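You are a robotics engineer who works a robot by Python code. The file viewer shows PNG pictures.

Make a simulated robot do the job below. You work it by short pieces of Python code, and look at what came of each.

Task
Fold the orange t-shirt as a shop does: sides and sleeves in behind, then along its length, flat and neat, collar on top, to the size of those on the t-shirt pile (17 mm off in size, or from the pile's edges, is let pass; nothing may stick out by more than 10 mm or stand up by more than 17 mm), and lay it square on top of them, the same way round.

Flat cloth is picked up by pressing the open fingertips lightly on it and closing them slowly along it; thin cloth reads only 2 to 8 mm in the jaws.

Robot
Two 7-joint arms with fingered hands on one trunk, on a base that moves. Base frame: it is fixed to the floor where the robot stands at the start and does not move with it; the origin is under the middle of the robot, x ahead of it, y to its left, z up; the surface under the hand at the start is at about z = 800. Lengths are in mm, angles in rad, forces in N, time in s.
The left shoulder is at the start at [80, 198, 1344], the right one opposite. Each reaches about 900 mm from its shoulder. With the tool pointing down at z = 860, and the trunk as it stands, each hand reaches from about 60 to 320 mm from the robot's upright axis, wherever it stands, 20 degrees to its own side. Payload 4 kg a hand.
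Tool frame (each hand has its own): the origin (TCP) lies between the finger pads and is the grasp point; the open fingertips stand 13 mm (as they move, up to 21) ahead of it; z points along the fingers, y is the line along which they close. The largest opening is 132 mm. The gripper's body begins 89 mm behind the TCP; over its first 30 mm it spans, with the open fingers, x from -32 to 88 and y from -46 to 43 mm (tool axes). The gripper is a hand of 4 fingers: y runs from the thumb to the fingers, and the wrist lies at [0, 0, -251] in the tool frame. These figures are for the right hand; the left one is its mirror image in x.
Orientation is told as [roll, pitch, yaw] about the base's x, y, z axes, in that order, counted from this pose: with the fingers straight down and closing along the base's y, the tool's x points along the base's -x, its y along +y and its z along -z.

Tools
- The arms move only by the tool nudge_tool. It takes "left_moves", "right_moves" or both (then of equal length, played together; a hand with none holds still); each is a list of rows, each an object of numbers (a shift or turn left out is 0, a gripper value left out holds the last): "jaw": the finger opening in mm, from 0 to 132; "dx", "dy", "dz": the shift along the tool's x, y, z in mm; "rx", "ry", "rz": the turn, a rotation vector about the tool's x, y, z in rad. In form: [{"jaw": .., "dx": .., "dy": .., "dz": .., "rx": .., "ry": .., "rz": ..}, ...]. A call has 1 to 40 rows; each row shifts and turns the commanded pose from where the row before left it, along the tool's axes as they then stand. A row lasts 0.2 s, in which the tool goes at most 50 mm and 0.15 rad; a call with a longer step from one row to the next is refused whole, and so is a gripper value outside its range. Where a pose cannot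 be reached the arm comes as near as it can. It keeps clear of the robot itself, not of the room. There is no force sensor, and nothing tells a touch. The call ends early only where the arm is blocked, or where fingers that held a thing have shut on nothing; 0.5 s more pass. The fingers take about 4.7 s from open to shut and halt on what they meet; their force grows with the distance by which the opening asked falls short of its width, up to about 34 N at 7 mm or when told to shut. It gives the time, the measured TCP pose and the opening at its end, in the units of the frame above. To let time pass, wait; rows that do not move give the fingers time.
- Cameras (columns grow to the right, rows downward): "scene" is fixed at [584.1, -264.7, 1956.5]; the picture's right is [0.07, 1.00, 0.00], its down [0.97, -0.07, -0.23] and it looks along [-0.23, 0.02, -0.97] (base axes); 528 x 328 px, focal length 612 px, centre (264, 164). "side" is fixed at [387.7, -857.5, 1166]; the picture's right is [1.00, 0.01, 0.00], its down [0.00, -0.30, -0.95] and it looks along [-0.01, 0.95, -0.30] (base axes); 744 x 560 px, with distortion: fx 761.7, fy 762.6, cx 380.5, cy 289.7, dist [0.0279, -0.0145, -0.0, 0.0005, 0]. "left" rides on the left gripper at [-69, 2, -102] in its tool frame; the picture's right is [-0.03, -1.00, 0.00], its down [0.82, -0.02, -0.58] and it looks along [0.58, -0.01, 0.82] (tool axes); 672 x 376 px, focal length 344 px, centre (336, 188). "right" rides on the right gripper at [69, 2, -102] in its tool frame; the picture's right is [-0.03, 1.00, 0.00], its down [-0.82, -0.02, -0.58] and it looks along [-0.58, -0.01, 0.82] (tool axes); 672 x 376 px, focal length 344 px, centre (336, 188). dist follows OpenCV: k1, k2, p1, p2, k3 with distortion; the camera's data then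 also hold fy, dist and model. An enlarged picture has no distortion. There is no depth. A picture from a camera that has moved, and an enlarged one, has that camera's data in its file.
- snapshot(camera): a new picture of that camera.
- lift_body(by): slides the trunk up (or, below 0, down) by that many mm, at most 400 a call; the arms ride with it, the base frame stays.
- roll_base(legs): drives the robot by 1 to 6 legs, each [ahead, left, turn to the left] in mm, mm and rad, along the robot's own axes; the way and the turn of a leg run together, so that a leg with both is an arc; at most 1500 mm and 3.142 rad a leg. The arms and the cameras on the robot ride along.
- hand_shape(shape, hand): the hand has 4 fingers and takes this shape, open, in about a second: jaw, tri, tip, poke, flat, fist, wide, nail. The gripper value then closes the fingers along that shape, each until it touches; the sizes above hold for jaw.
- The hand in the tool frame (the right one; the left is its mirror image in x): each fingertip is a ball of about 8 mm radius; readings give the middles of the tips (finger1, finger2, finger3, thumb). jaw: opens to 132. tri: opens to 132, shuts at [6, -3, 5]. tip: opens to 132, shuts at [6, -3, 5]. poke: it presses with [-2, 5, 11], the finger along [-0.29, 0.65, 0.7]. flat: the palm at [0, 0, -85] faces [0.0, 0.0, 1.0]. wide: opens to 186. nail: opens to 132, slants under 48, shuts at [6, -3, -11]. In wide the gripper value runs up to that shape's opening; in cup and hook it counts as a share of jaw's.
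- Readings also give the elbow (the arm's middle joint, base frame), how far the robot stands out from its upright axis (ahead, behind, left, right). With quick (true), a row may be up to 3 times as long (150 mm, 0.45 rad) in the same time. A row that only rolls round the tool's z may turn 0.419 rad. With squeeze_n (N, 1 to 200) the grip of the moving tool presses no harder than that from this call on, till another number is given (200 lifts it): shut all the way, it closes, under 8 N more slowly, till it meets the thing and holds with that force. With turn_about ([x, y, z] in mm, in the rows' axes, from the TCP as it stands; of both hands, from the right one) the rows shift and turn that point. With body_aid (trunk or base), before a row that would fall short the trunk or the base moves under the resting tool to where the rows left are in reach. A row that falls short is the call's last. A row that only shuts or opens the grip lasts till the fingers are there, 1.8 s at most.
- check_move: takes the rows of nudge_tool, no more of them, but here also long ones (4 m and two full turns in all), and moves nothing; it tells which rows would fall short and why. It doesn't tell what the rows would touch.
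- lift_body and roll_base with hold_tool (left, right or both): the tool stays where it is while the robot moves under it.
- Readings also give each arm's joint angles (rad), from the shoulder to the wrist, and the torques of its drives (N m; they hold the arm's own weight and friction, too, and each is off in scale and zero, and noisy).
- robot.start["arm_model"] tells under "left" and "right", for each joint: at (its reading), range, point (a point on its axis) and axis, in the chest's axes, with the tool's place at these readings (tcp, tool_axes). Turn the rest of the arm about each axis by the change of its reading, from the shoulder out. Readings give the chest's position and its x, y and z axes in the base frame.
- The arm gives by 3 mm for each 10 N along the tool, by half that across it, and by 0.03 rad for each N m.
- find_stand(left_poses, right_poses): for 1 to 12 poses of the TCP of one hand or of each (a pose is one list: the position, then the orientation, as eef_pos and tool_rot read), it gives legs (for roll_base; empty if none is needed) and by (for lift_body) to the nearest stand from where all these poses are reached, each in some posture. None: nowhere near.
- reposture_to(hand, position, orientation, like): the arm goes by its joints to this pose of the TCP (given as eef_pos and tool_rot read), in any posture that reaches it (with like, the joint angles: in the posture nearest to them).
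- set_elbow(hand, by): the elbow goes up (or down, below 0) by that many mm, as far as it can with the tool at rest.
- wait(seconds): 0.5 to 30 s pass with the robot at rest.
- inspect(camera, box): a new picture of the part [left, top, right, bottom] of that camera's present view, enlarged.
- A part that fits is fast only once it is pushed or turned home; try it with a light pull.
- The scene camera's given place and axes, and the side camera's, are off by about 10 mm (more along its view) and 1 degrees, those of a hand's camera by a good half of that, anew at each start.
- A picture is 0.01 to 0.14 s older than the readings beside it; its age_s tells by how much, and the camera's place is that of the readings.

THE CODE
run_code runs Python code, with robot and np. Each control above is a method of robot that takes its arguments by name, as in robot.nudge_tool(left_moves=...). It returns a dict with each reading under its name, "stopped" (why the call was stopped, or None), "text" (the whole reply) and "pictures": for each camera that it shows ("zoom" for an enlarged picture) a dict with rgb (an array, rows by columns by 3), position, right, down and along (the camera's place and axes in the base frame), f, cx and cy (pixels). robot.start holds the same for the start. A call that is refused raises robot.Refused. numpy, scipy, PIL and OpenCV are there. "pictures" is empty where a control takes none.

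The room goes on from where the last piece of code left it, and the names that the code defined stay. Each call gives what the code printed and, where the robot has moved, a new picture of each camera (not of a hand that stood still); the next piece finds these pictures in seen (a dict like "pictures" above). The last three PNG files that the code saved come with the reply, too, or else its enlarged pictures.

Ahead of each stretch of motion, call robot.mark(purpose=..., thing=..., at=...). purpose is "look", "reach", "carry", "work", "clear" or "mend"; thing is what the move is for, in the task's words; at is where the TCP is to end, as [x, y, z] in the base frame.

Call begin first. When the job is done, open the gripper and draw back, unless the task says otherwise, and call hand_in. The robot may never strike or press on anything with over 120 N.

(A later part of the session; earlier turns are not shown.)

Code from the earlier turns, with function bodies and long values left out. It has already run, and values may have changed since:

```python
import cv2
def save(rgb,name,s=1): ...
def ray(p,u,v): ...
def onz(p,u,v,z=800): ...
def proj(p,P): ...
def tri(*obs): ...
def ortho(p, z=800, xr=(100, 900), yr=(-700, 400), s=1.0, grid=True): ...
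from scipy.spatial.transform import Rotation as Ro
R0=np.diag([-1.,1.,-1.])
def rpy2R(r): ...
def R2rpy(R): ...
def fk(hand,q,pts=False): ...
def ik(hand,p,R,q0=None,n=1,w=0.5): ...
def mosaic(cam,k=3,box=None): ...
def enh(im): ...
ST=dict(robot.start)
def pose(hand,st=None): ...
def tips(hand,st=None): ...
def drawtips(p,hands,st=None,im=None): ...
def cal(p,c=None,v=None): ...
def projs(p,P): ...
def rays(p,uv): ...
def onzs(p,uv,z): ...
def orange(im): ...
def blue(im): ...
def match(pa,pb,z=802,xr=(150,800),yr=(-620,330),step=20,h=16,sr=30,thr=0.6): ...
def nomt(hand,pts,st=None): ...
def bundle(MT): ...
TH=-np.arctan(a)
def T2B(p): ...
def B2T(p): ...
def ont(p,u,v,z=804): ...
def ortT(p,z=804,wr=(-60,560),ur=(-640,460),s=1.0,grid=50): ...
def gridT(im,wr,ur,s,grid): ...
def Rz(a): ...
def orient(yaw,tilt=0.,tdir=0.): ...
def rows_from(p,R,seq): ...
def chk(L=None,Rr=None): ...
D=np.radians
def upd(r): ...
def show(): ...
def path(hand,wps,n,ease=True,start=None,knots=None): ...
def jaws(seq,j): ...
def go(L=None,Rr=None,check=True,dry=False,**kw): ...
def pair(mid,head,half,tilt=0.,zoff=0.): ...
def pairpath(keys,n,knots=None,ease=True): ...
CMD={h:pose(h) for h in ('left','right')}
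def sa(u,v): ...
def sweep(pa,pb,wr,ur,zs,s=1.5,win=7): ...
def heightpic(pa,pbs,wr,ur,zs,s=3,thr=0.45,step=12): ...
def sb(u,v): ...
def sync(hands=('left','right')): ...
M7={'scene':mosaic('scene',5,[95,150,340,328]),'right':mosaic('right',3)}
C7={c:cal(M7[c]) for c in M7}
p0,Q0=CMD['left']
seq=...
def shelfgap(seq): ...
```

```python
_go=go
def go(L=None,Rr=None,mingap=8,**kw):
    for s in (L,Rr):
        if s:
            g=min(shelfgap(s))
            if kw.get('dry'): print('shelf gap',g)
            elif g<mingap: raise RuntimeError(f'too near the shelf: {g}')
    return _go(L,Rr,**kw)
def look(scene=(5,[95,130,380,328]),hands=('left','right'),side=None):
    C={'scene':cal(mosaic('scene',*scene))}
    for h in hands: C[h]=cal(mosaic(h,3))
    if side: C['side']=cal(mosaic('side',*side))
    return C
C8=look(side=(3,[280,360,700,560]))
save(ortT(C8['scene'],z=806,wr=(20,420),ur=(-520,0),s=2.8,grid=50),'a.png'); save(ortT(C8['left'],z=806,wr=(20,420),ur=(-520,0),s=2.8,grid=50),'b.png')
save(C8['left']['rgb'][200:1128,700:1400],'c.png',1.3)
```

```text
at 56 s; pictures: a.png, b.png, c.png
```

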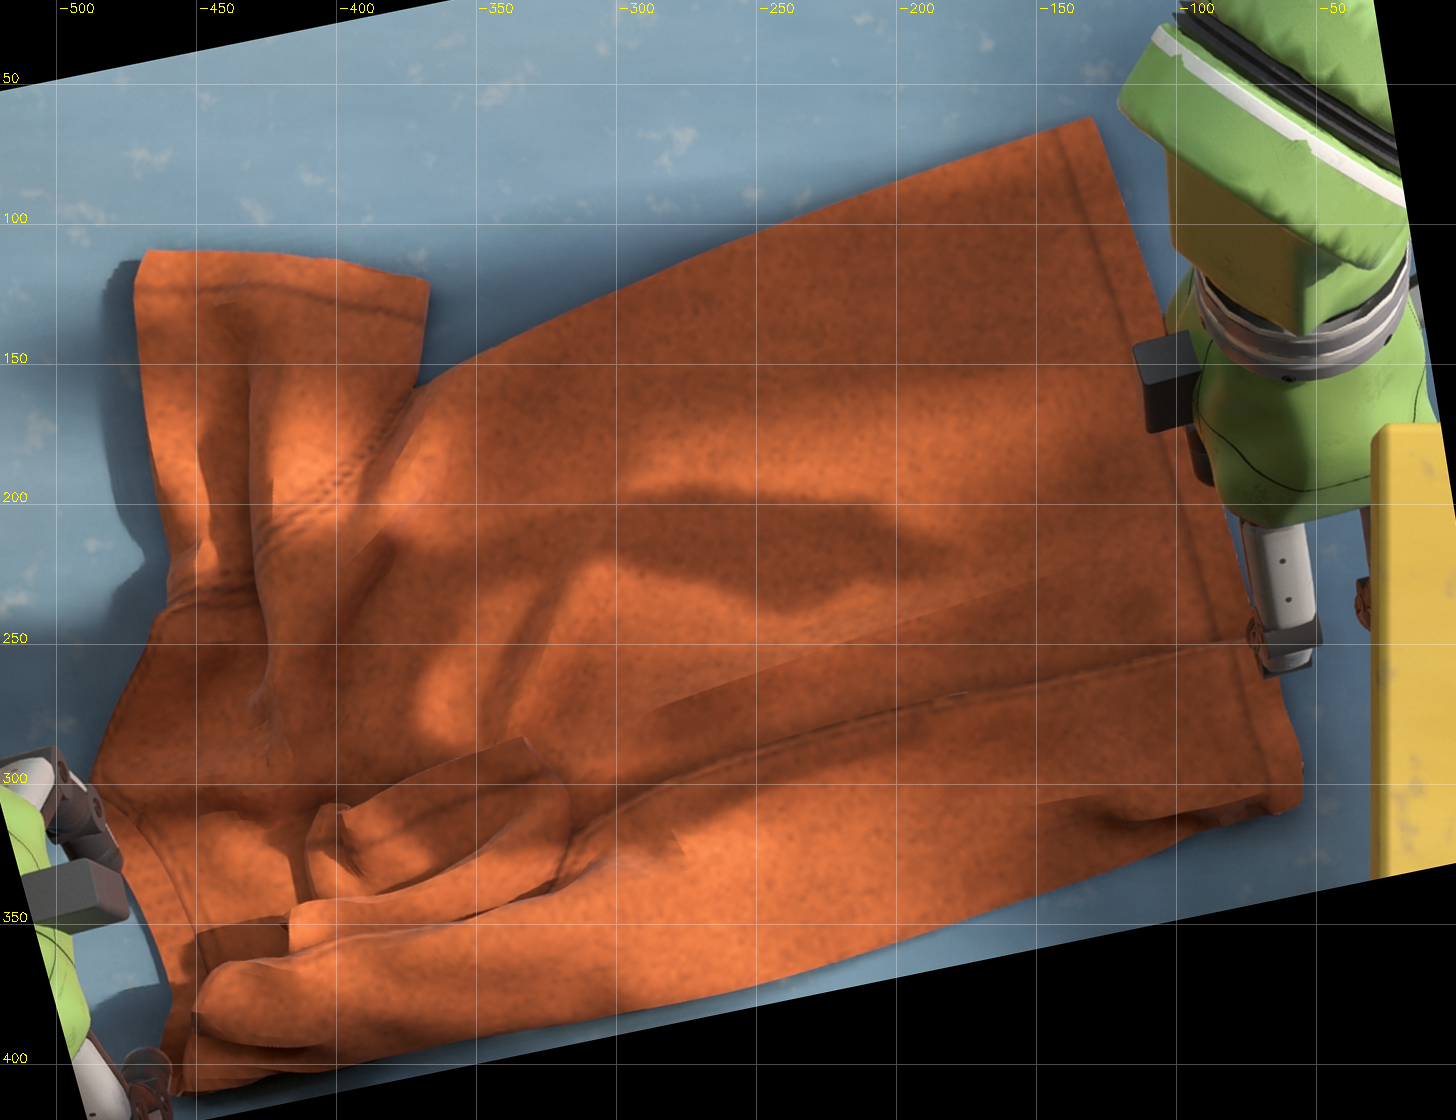

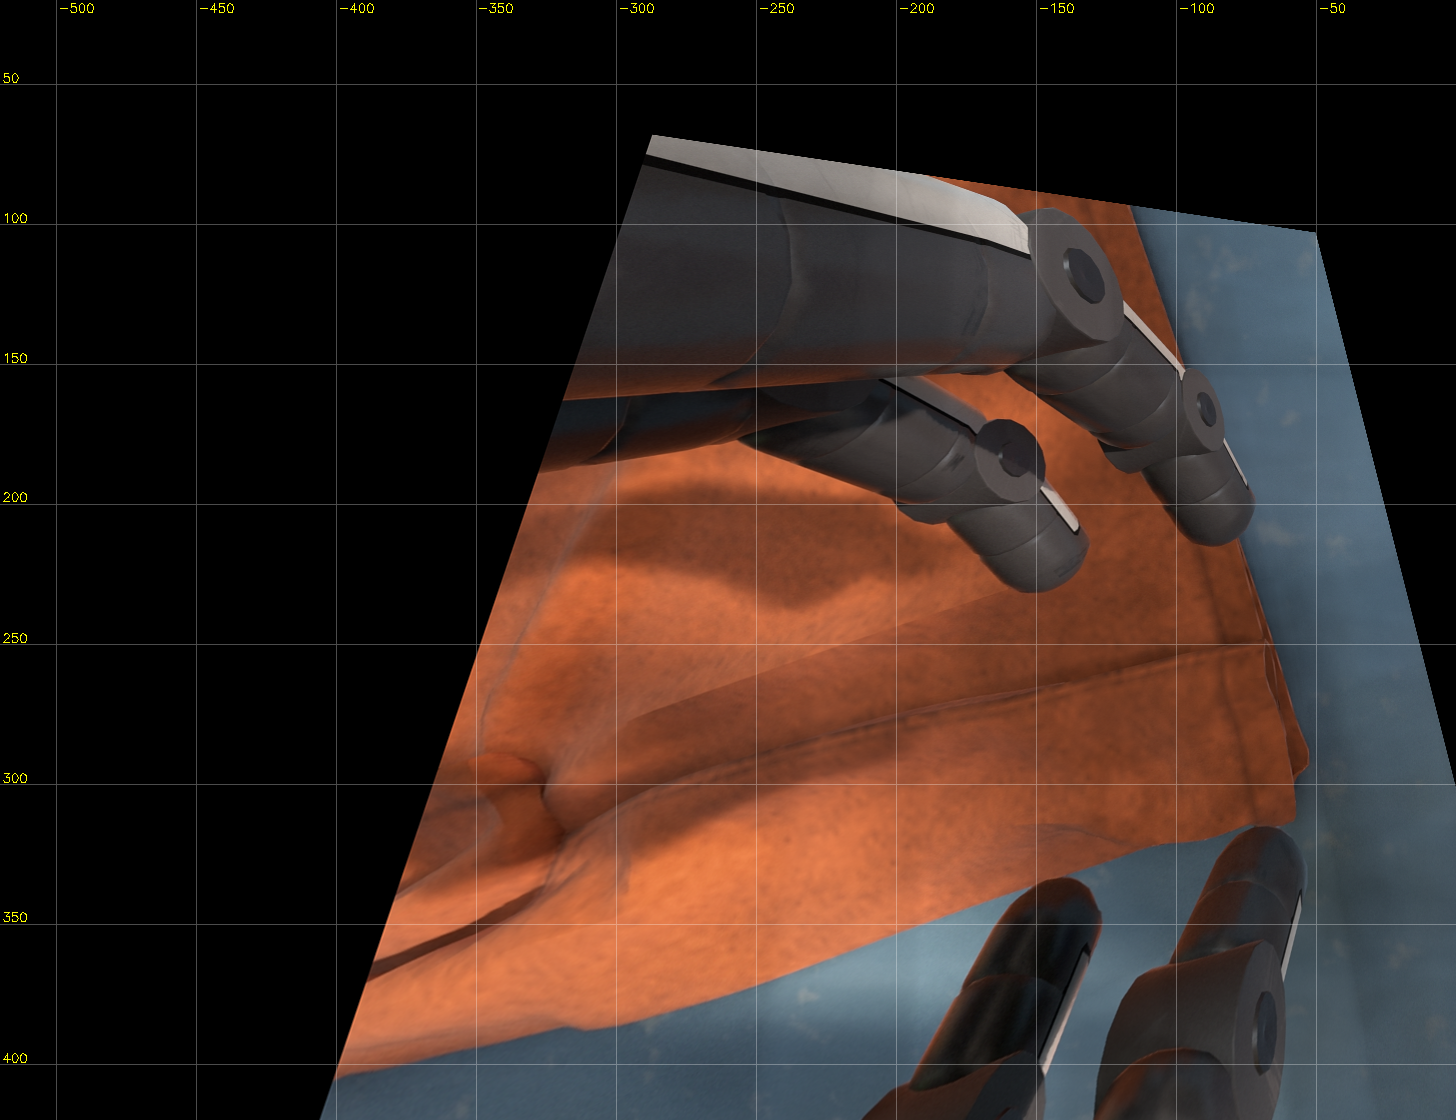

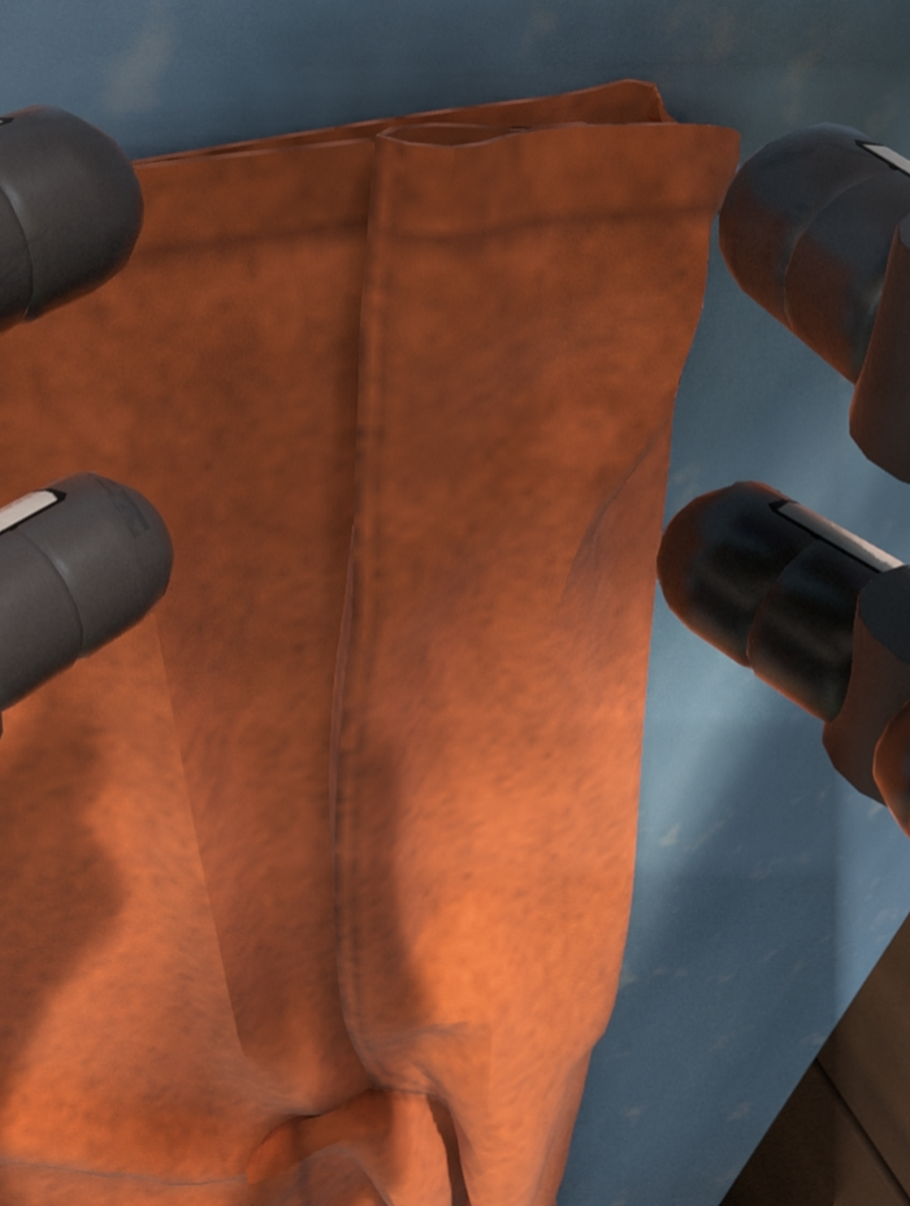

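```python
sc=cal(mosaic('scene',6,[110,235,260,328])); rt=cal(mosaic('right',6,[300,120,430,300]))
save(heightpic(sc,[rt,C8['left'],C8['side']],(250,400),(-450,-290),np.arange(800,845,1.0),s=7,step=6),'a.png')
save(rt['rgb'],'b.png'); save(C8['left']['rgb'][950:1128,800:1200],'c.png',3)
```

```text
at 56 s; pictures: a.png, b.png, c.png
```

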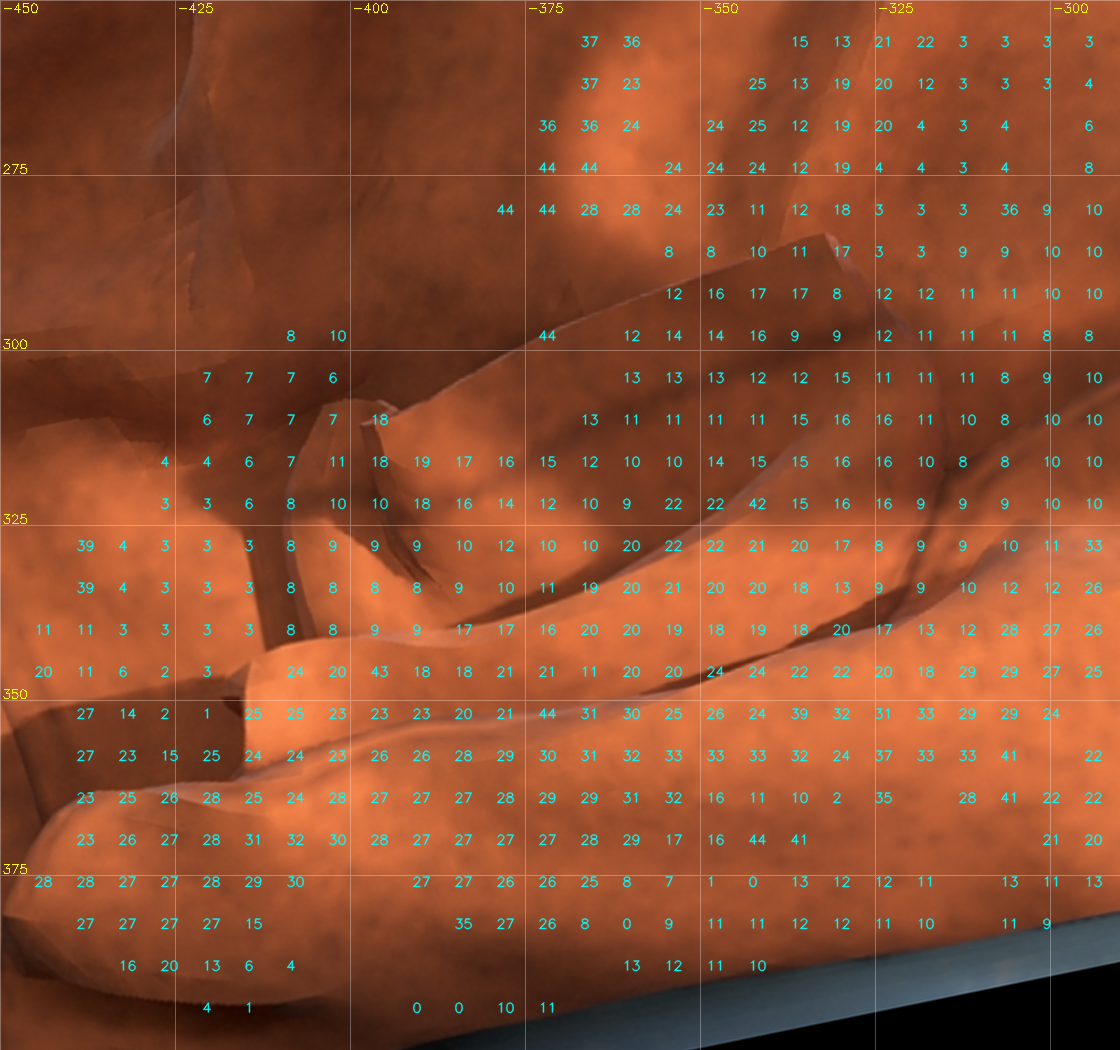

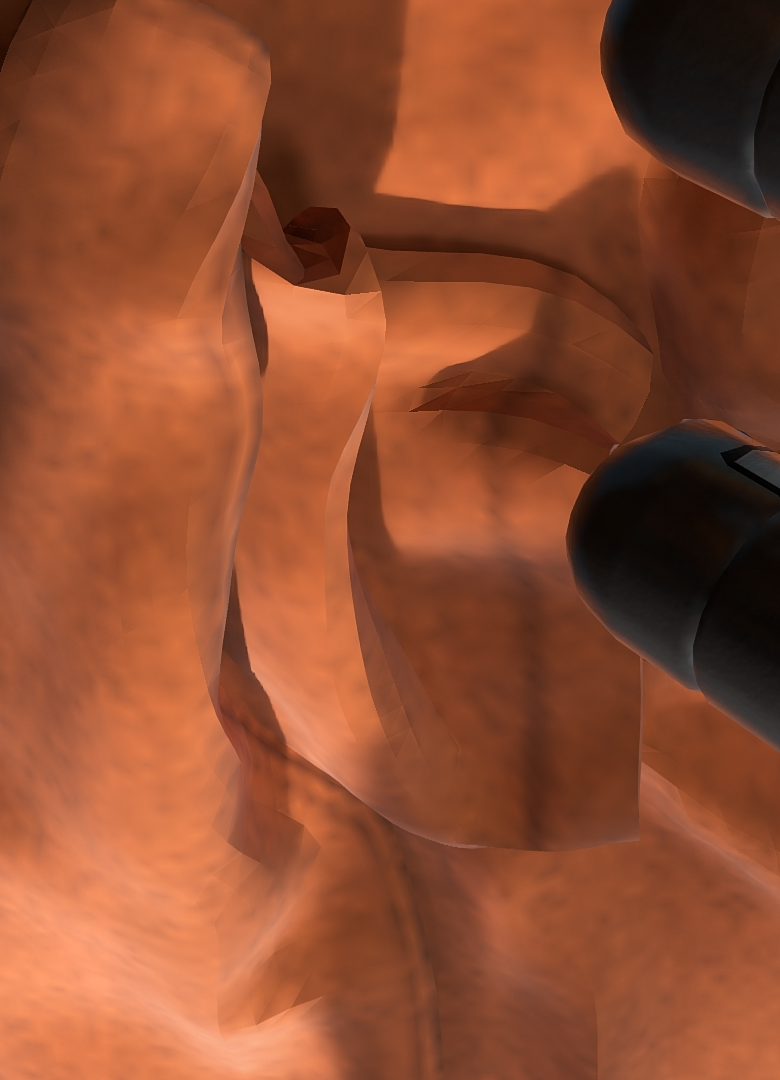

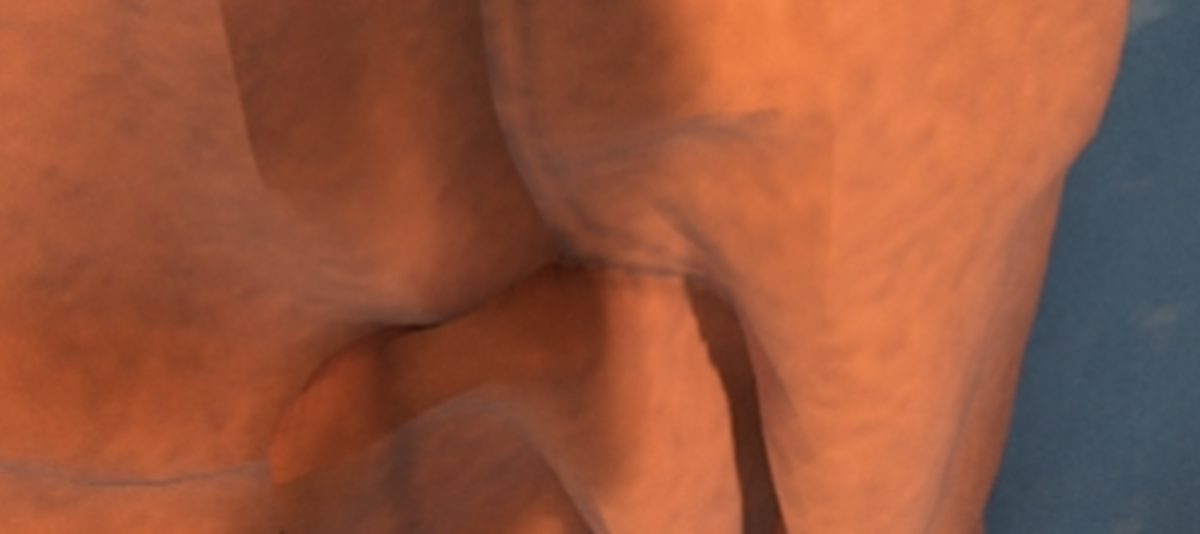

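```python
PH=D(18); aD=np.array([-np.sin(PH),np.cos(PH)]); cD=np.array([np.cos(PH),np.sin(PH)])
NN=np.array([61,-130])+166*cD-452*aD
def SB(a,c,z): return T2B([*(NN+a*aD+c*cD),z])
def B2S(p):
    q=B2T(p); d=q[...,:2]-NN; return np.stack([d@aD,d@cD,q[...,2]],-1)
HC=TH+PH
print(NN,np.degrees(HC))
YS=TH+D(21)+np.pi/2
g=T2B([307,-369,819])
Rr=jaws(path('right',[(T2B([310,-374,856]),orient(YS)),(g,orient(YS))],9),28)
robot.mark(purpose='mend',thing='orange t-shirt',at=g.round(0).tolist())
r=go(None,Rr); show()
a=robot.inspect(camera='right',box=[180,40,480,300])
```

```text
[ 358.55106316 -508.5807243 ] 3.005081040518816
left T [218.1 -67.2 900.4] err [0.3 0.7 0.4] rot err [ 0.002 -0.002  0.   ] jaw 47.2 tipz [4.8 4.7 6.2 6. ] low [877.1 876.8 897.3 897.9] tq [-0.13, 14.46, 12.19, 6.59, 0.05, -0.44, 0.04]
right T [ 307.4 -368.3  819.3] err [0.5 0.6 0.3] rot err [ 0.002 -0.003 -0.004] jaw 28.1 tipz [4.8 5.1 5.  5.5] low [806.4 806.2 806.4 805.8] tq [-0.16, 15.29, 12.29, 5.34, -0.07, 0.05, 0.22]
t 58.5 base [-121.5, -327.6, -0.005] chest [-116.3, -324.4, 1364.0]
at 58 s; pictures: scene, right, side, 511_zoom.png
```

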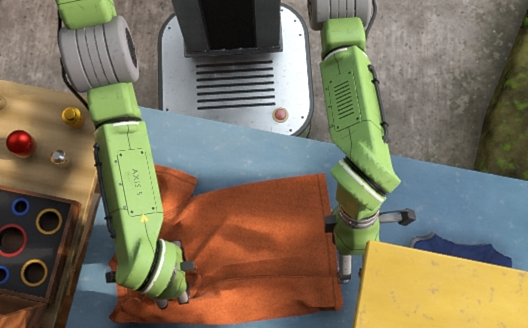

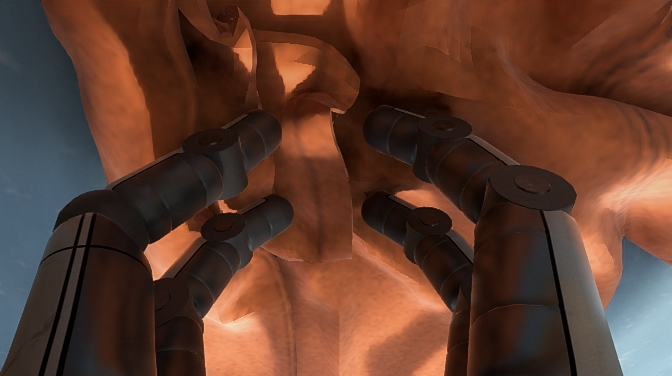

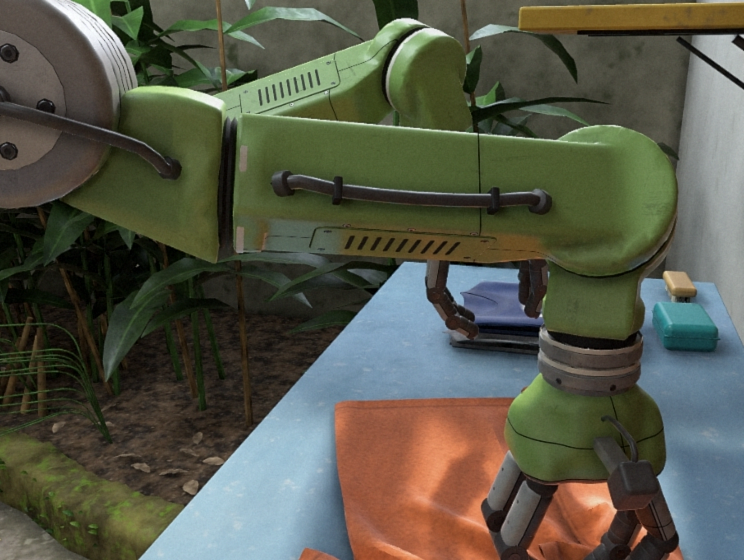

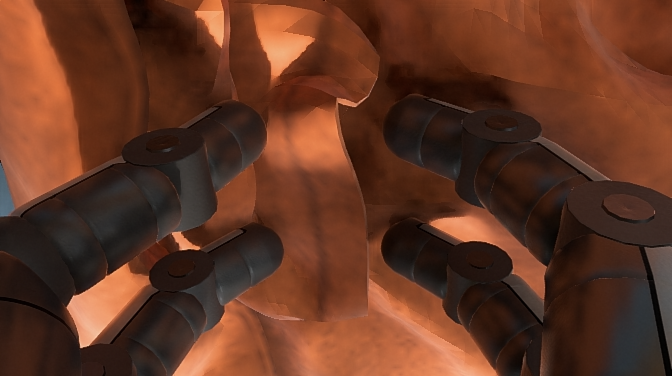

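```python
cv=np.array([np.cos(YS-np.pi/2),np.sin(YS-np.pi/2),0])
seq=[(g+cv*d-[0,0,1.5],orient(YS),j) for d,j in [(0,28),(2.5,23),(5,18),(8,12),(10,0),(12,0),(13,0),(13,0)]]
robot.mark(purpose='mend',thing='orange t-shirt',at=seq[-1][0].round(0).tolist())
r=go(None,seq); show(); print(ST['right_fingertips'])
a=robot.inspect(camera='right',box=[200,50,460,280])
```

```text
left T [218.3 -67.1 900.3] err [0.5 0.7 0.3] rot err [ 0.002 -0.002  0.   ] jaw 47.2 tipz [4.8 4.7 6.2 6. ] low [877.  876.7 897.2 897.8] tq [-0.35, 13.9, 12.32, 6.91, 0.05, -0.36, 0.08]
right T [ 319.3 -363.9  818.3] err [0.3 0.4 0.8] rot err [ 0.002 -0.003 -0.004] jaw 15.5 tipz [1.1 0.4 0.9 1.8] low [809.1 809.9 809.5 808.5] tq [0.16, 16.67, 12.59, 5.44, -0.2, 0.07, 0.2]
t 61.1 base [-121.5, -327.6, -0.005] chest [-115.9, -324.3, 1364.0]
[[17.9, 6.0, 1.1], [-18.5, 8.0, 0.4], [-18.8, -8.6, 0.9], [18.5, -8.7, 1.8]]
at 61 s; pictures: scene, right, side, 515_zoom.png
```

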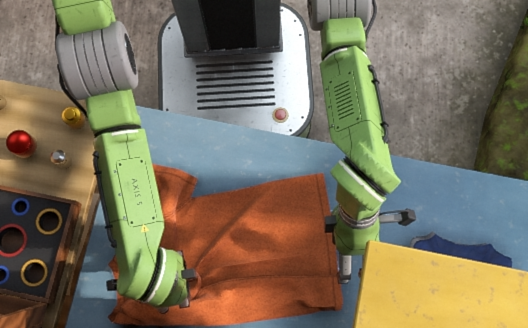

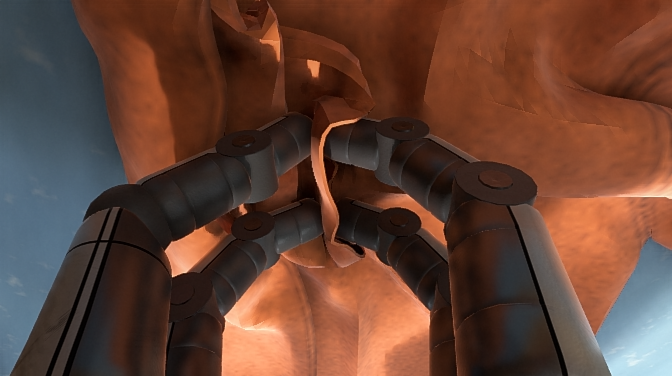

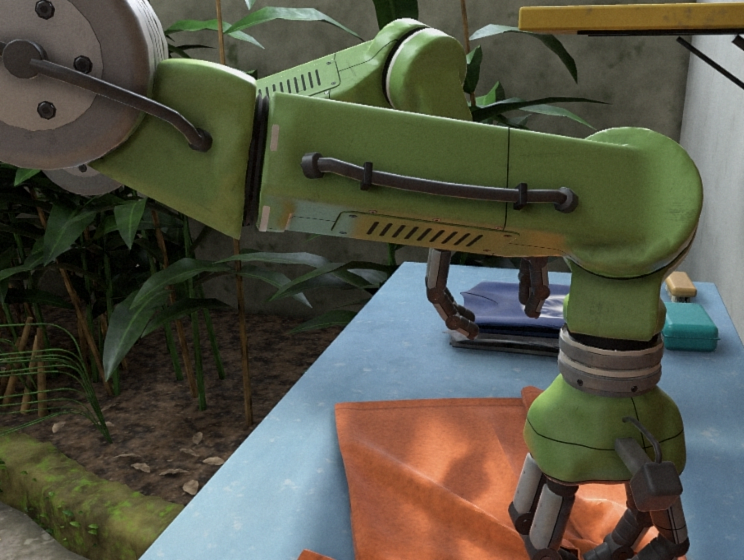

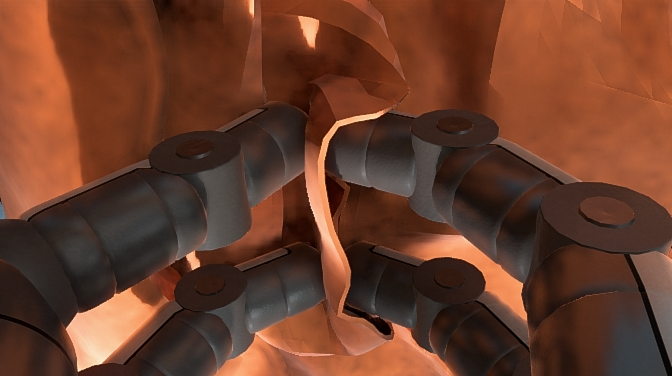

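```python
def ori(yaw,tilt=0.,lean=0.,tdir=None):
    """yaw from the shirt's cross direction; tilt: fingers toward +c; lean: fingers toward -a"""
    Q=Rz(HC+np.pi/2+yaw)@R0
    cvec=np.array([np.cos(HC),np.sin(HC),0]); avec=np.array([-np.sin(HC),np.cos(HC),0])
    return Ro.from_rotvec(-avec*tilt).as_matrix()@Ro.from_rotvec(-cvec*lean).as_matrix()@Q
print(B2S(CMD['right'][0]), ori(0,0,0.3)[:,2], ori(0,0.3,0)[:,2])
Rr=path('right',[(SB(148,25,870),ori(D(0),D(6),D(10))),(SB(143,80,932),ori(D(-3),D(14),D(22)))],9)
robot.mark(purpose='mend',thing='orange t-shirt',at=Rr[-1][0].round(0).tolist())
r=go(None,Rr); show()
```

```text
[149.35967942   7.0870253  817.5       ] [ 0.0154925  -0.29511383 -0.95533649] [ 0.29511383  0.0154925  -0.95533649]
left T [218.4 -66.8 900.1] err [0.7 1.  0.1] rot err [ 0.002 -0.002  0.   ] jaw 47.2 tipz [4.8 4.7 6.2 6. ] low [876.8 876.5 897.  897.6] tq [-0.15, 13.61, 12.29, 6.97, 0.05, -0.3, 0.0]
right T [ 390.5 -347.1  932.7] err [0.2 0.7 0.7] rot err [ 0.     0.003 -0.004] jaw 15.1 tipz [0.4 0.6 0.9 2.3] low [929.7 916.2 919.5 930.9] tq [-0.14, 18.27, 13.87, 6.07, -0.59, -0.18, 0.21]
t 63.4 base [-121.5, -327.6, -0.005] chest [-115.5, -323.8, 1364.0]
at 63 s; pictures: scene, right, side
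```

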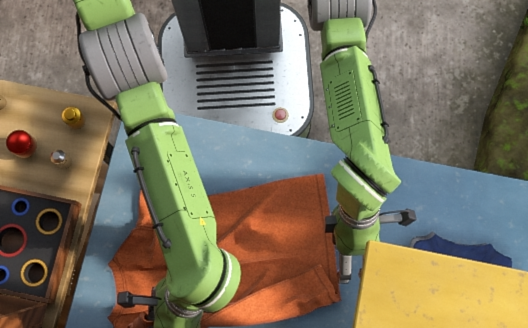

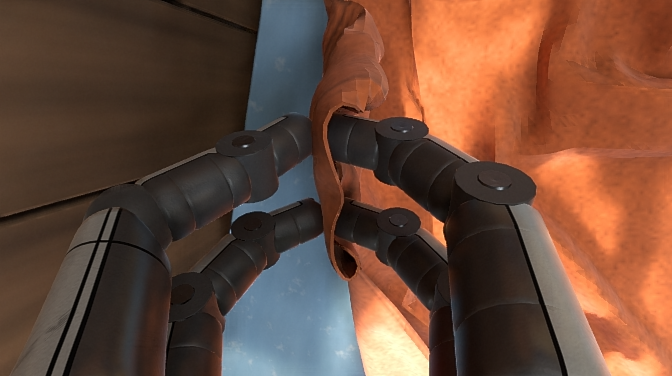

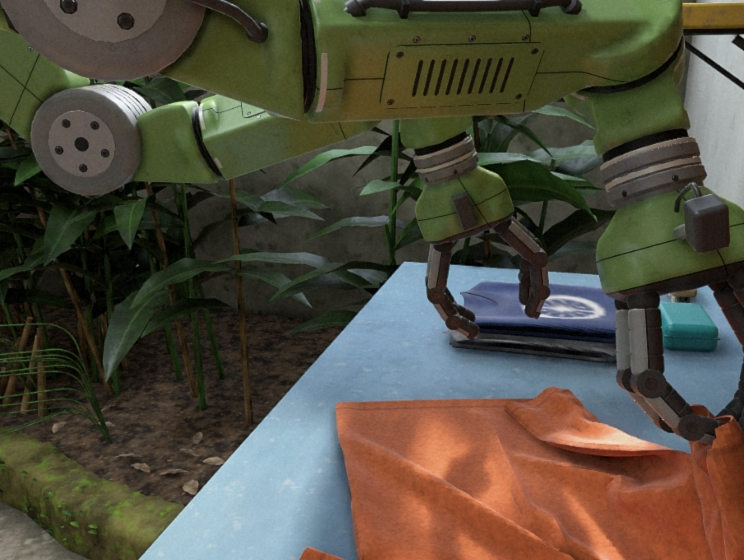

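```python
C9={'right':cal(mosaic('right',3)),'side':cal(mosaic('side',3,[440,360,744,560])),'left':cal(mosaic('left',3,[200,60,520,376])),'scene':cal(mosaic('scene',4,[90,160,360,328]))}
save(C9['right']['rgb'][:,700:],'a.png'); save(C9['left']['rgb'],'b.png')
a=C9['scene']['rgb']; b=C9['side']['rgb']; W=max(a.shape[1],b.shape[1]); save(np.vstack([np.pad(x,((0,0),(0,W-x.shape[1]),(0,0))) for x in (a,b)]),'c.png')
```

```text
at 64 s; pictures: a.png, b.png, c.png
```

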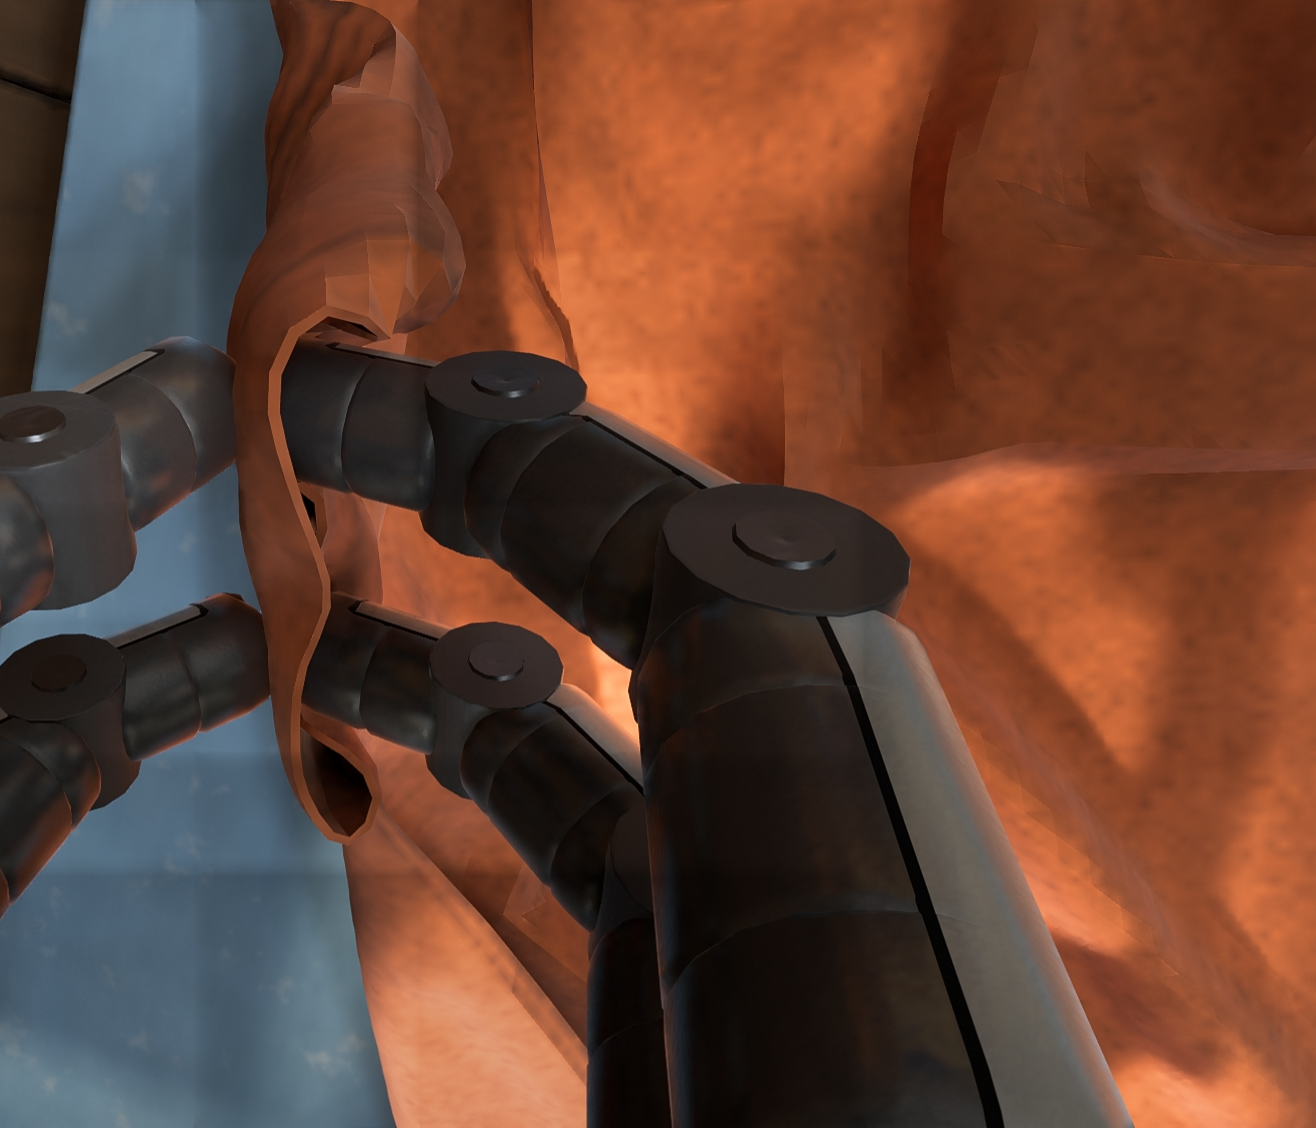

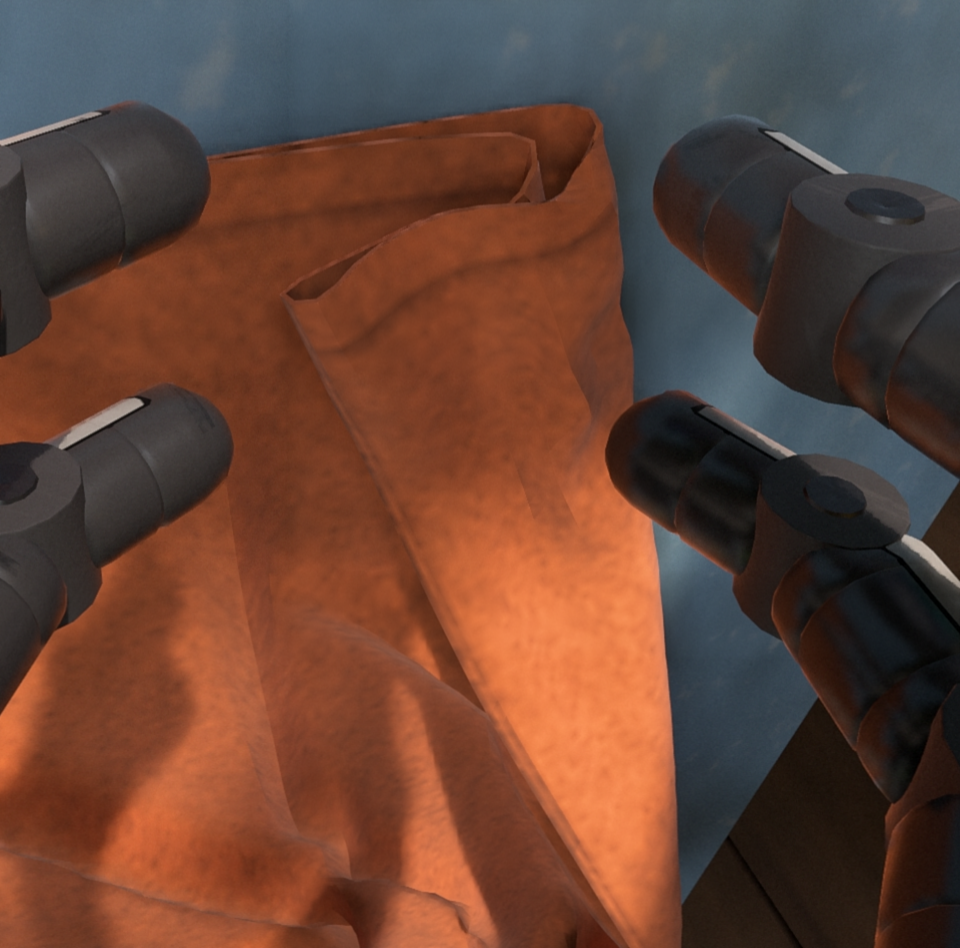

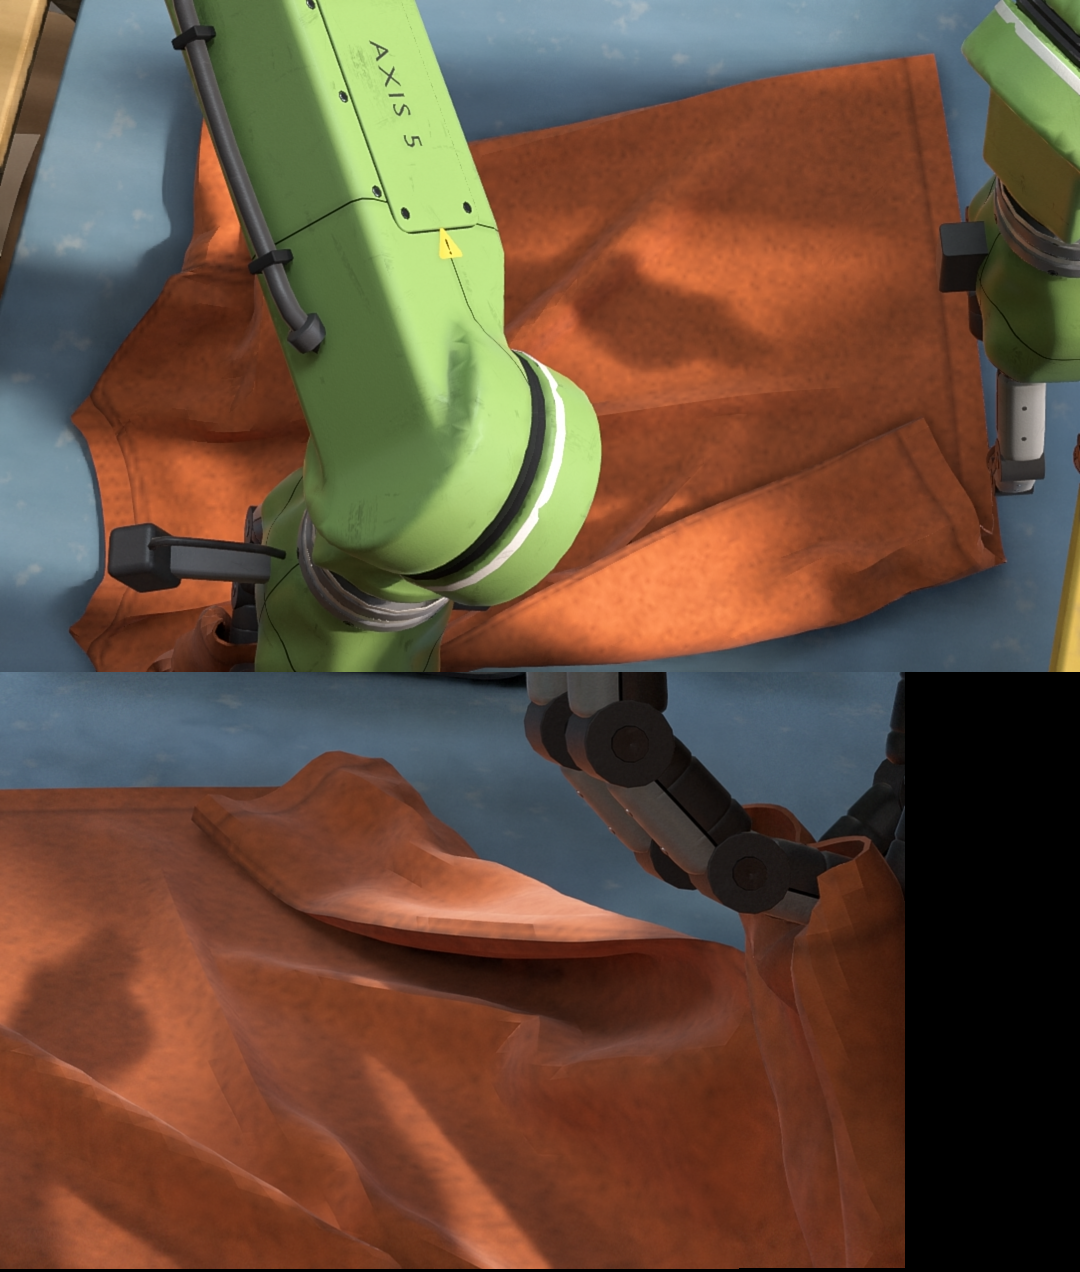

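```python
Ra=path('right',[(SB(149,108,914),ori(D(-3),D(20),D(22))),(SB(154,128,890),ori(D(-3),D(27),D(20)))],7)
go(None,Ra,dry=True)
robot.mark(purpose='mend',thing='orange t-shirt',at=SB(150,-24,822).round(0).tolist())
r=go(None,Ra); show()
```

```text
shelf gap 132
right_moves 7 11.6 0.045
every row is in reach
left T [218.4 -67.4 900.5] err [0.5 0.4 0.5] rot err [ 0.002 -0.002  0.   ] jaw 47.2 tipz [4.8 4.7 6.2 6. ] low [877.2 876.9 897.4 898. ] tq [-0.21, 13.89, 12.17, 6.56, 0.09, -0.45, 0.05]
right T [ 433.7 -321.1  890.2] err [1.3 1.1 0.2] rot err [ 0.001 -0.     0.   ] jaw 14.8 tipz [0.4 0.6 1.9 2.3] low [884.8 873.5 879.3 889.1] tq [0.01, 18.03, 12.67, 5.78, -0.49, -0.23, 0.18]
t 65.9 base [-121.5, -327.6, -0.005] chest [-115.8, -324.2, 1364.1]
at 66 s; pictures: scene, right, side
```

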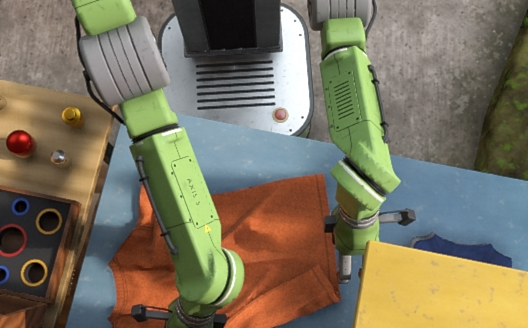

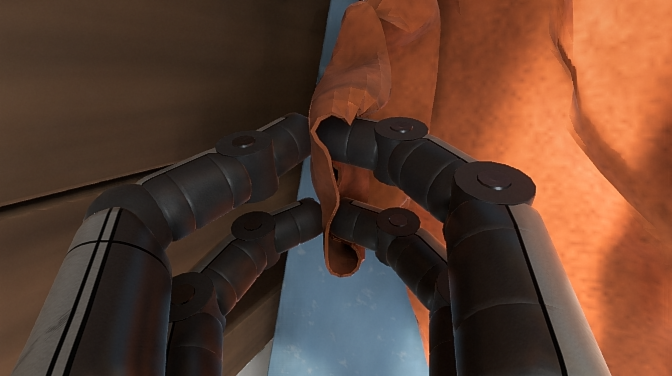

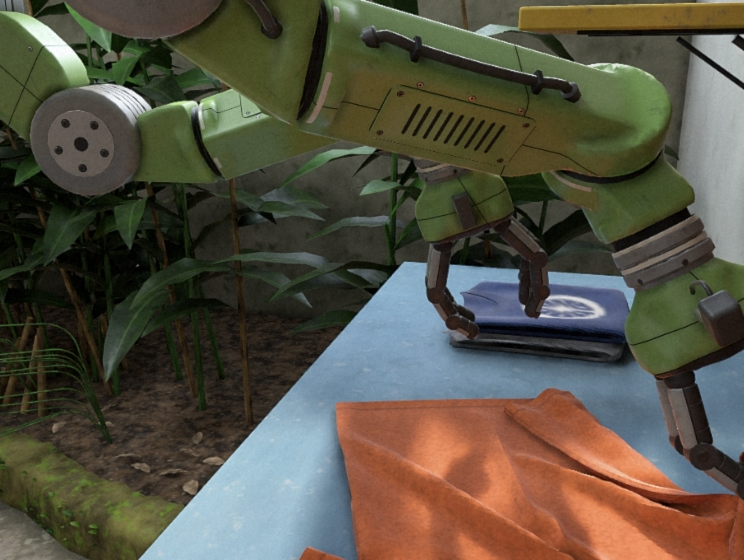

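```python
def ortS(p,z=806,cr=(-300,200),ar=(-40,500),s=2.5,grid=50):
    cs=np.arange(cr[0],cr[1],1/s); as_=np.arange(ar[0],ar[1],1/s)
    A,Cc=np.meshgrid(as_,cs); q=NN+A[...,None]*aD+Cc[...,None]*cD
    P=T2B(np.concatenate([q,np.full(A.shape+(1,),z)],-1))
    uv,zc=proj(p,P); uv[zc<1]=-100
    im=cv2.remap(np.asarray(p['rgb']).astype(np.uint8),uv[...,0].astype(np.float32)-0.5,uv[...,1].astype(np.float32)-0.5,cv2.INTER_CUBIC)
    return gridT(im,cr,ar,s,grid) if grid else im
C9={'right':cal(mosaic('right',2)),'side':cal(mosaic('side',3,[300,360,744,560])),'scene':cal(mosaic('scene',4,[90,140,360,328]))}
save(ortS(C9['scene']),'a.png'); save(C9['side']['rgb'],'b.png'); save(C9['right']['rgb'],'c.png')
```

```text
at 66 s; pictures: a.png, b.png, c.png
```

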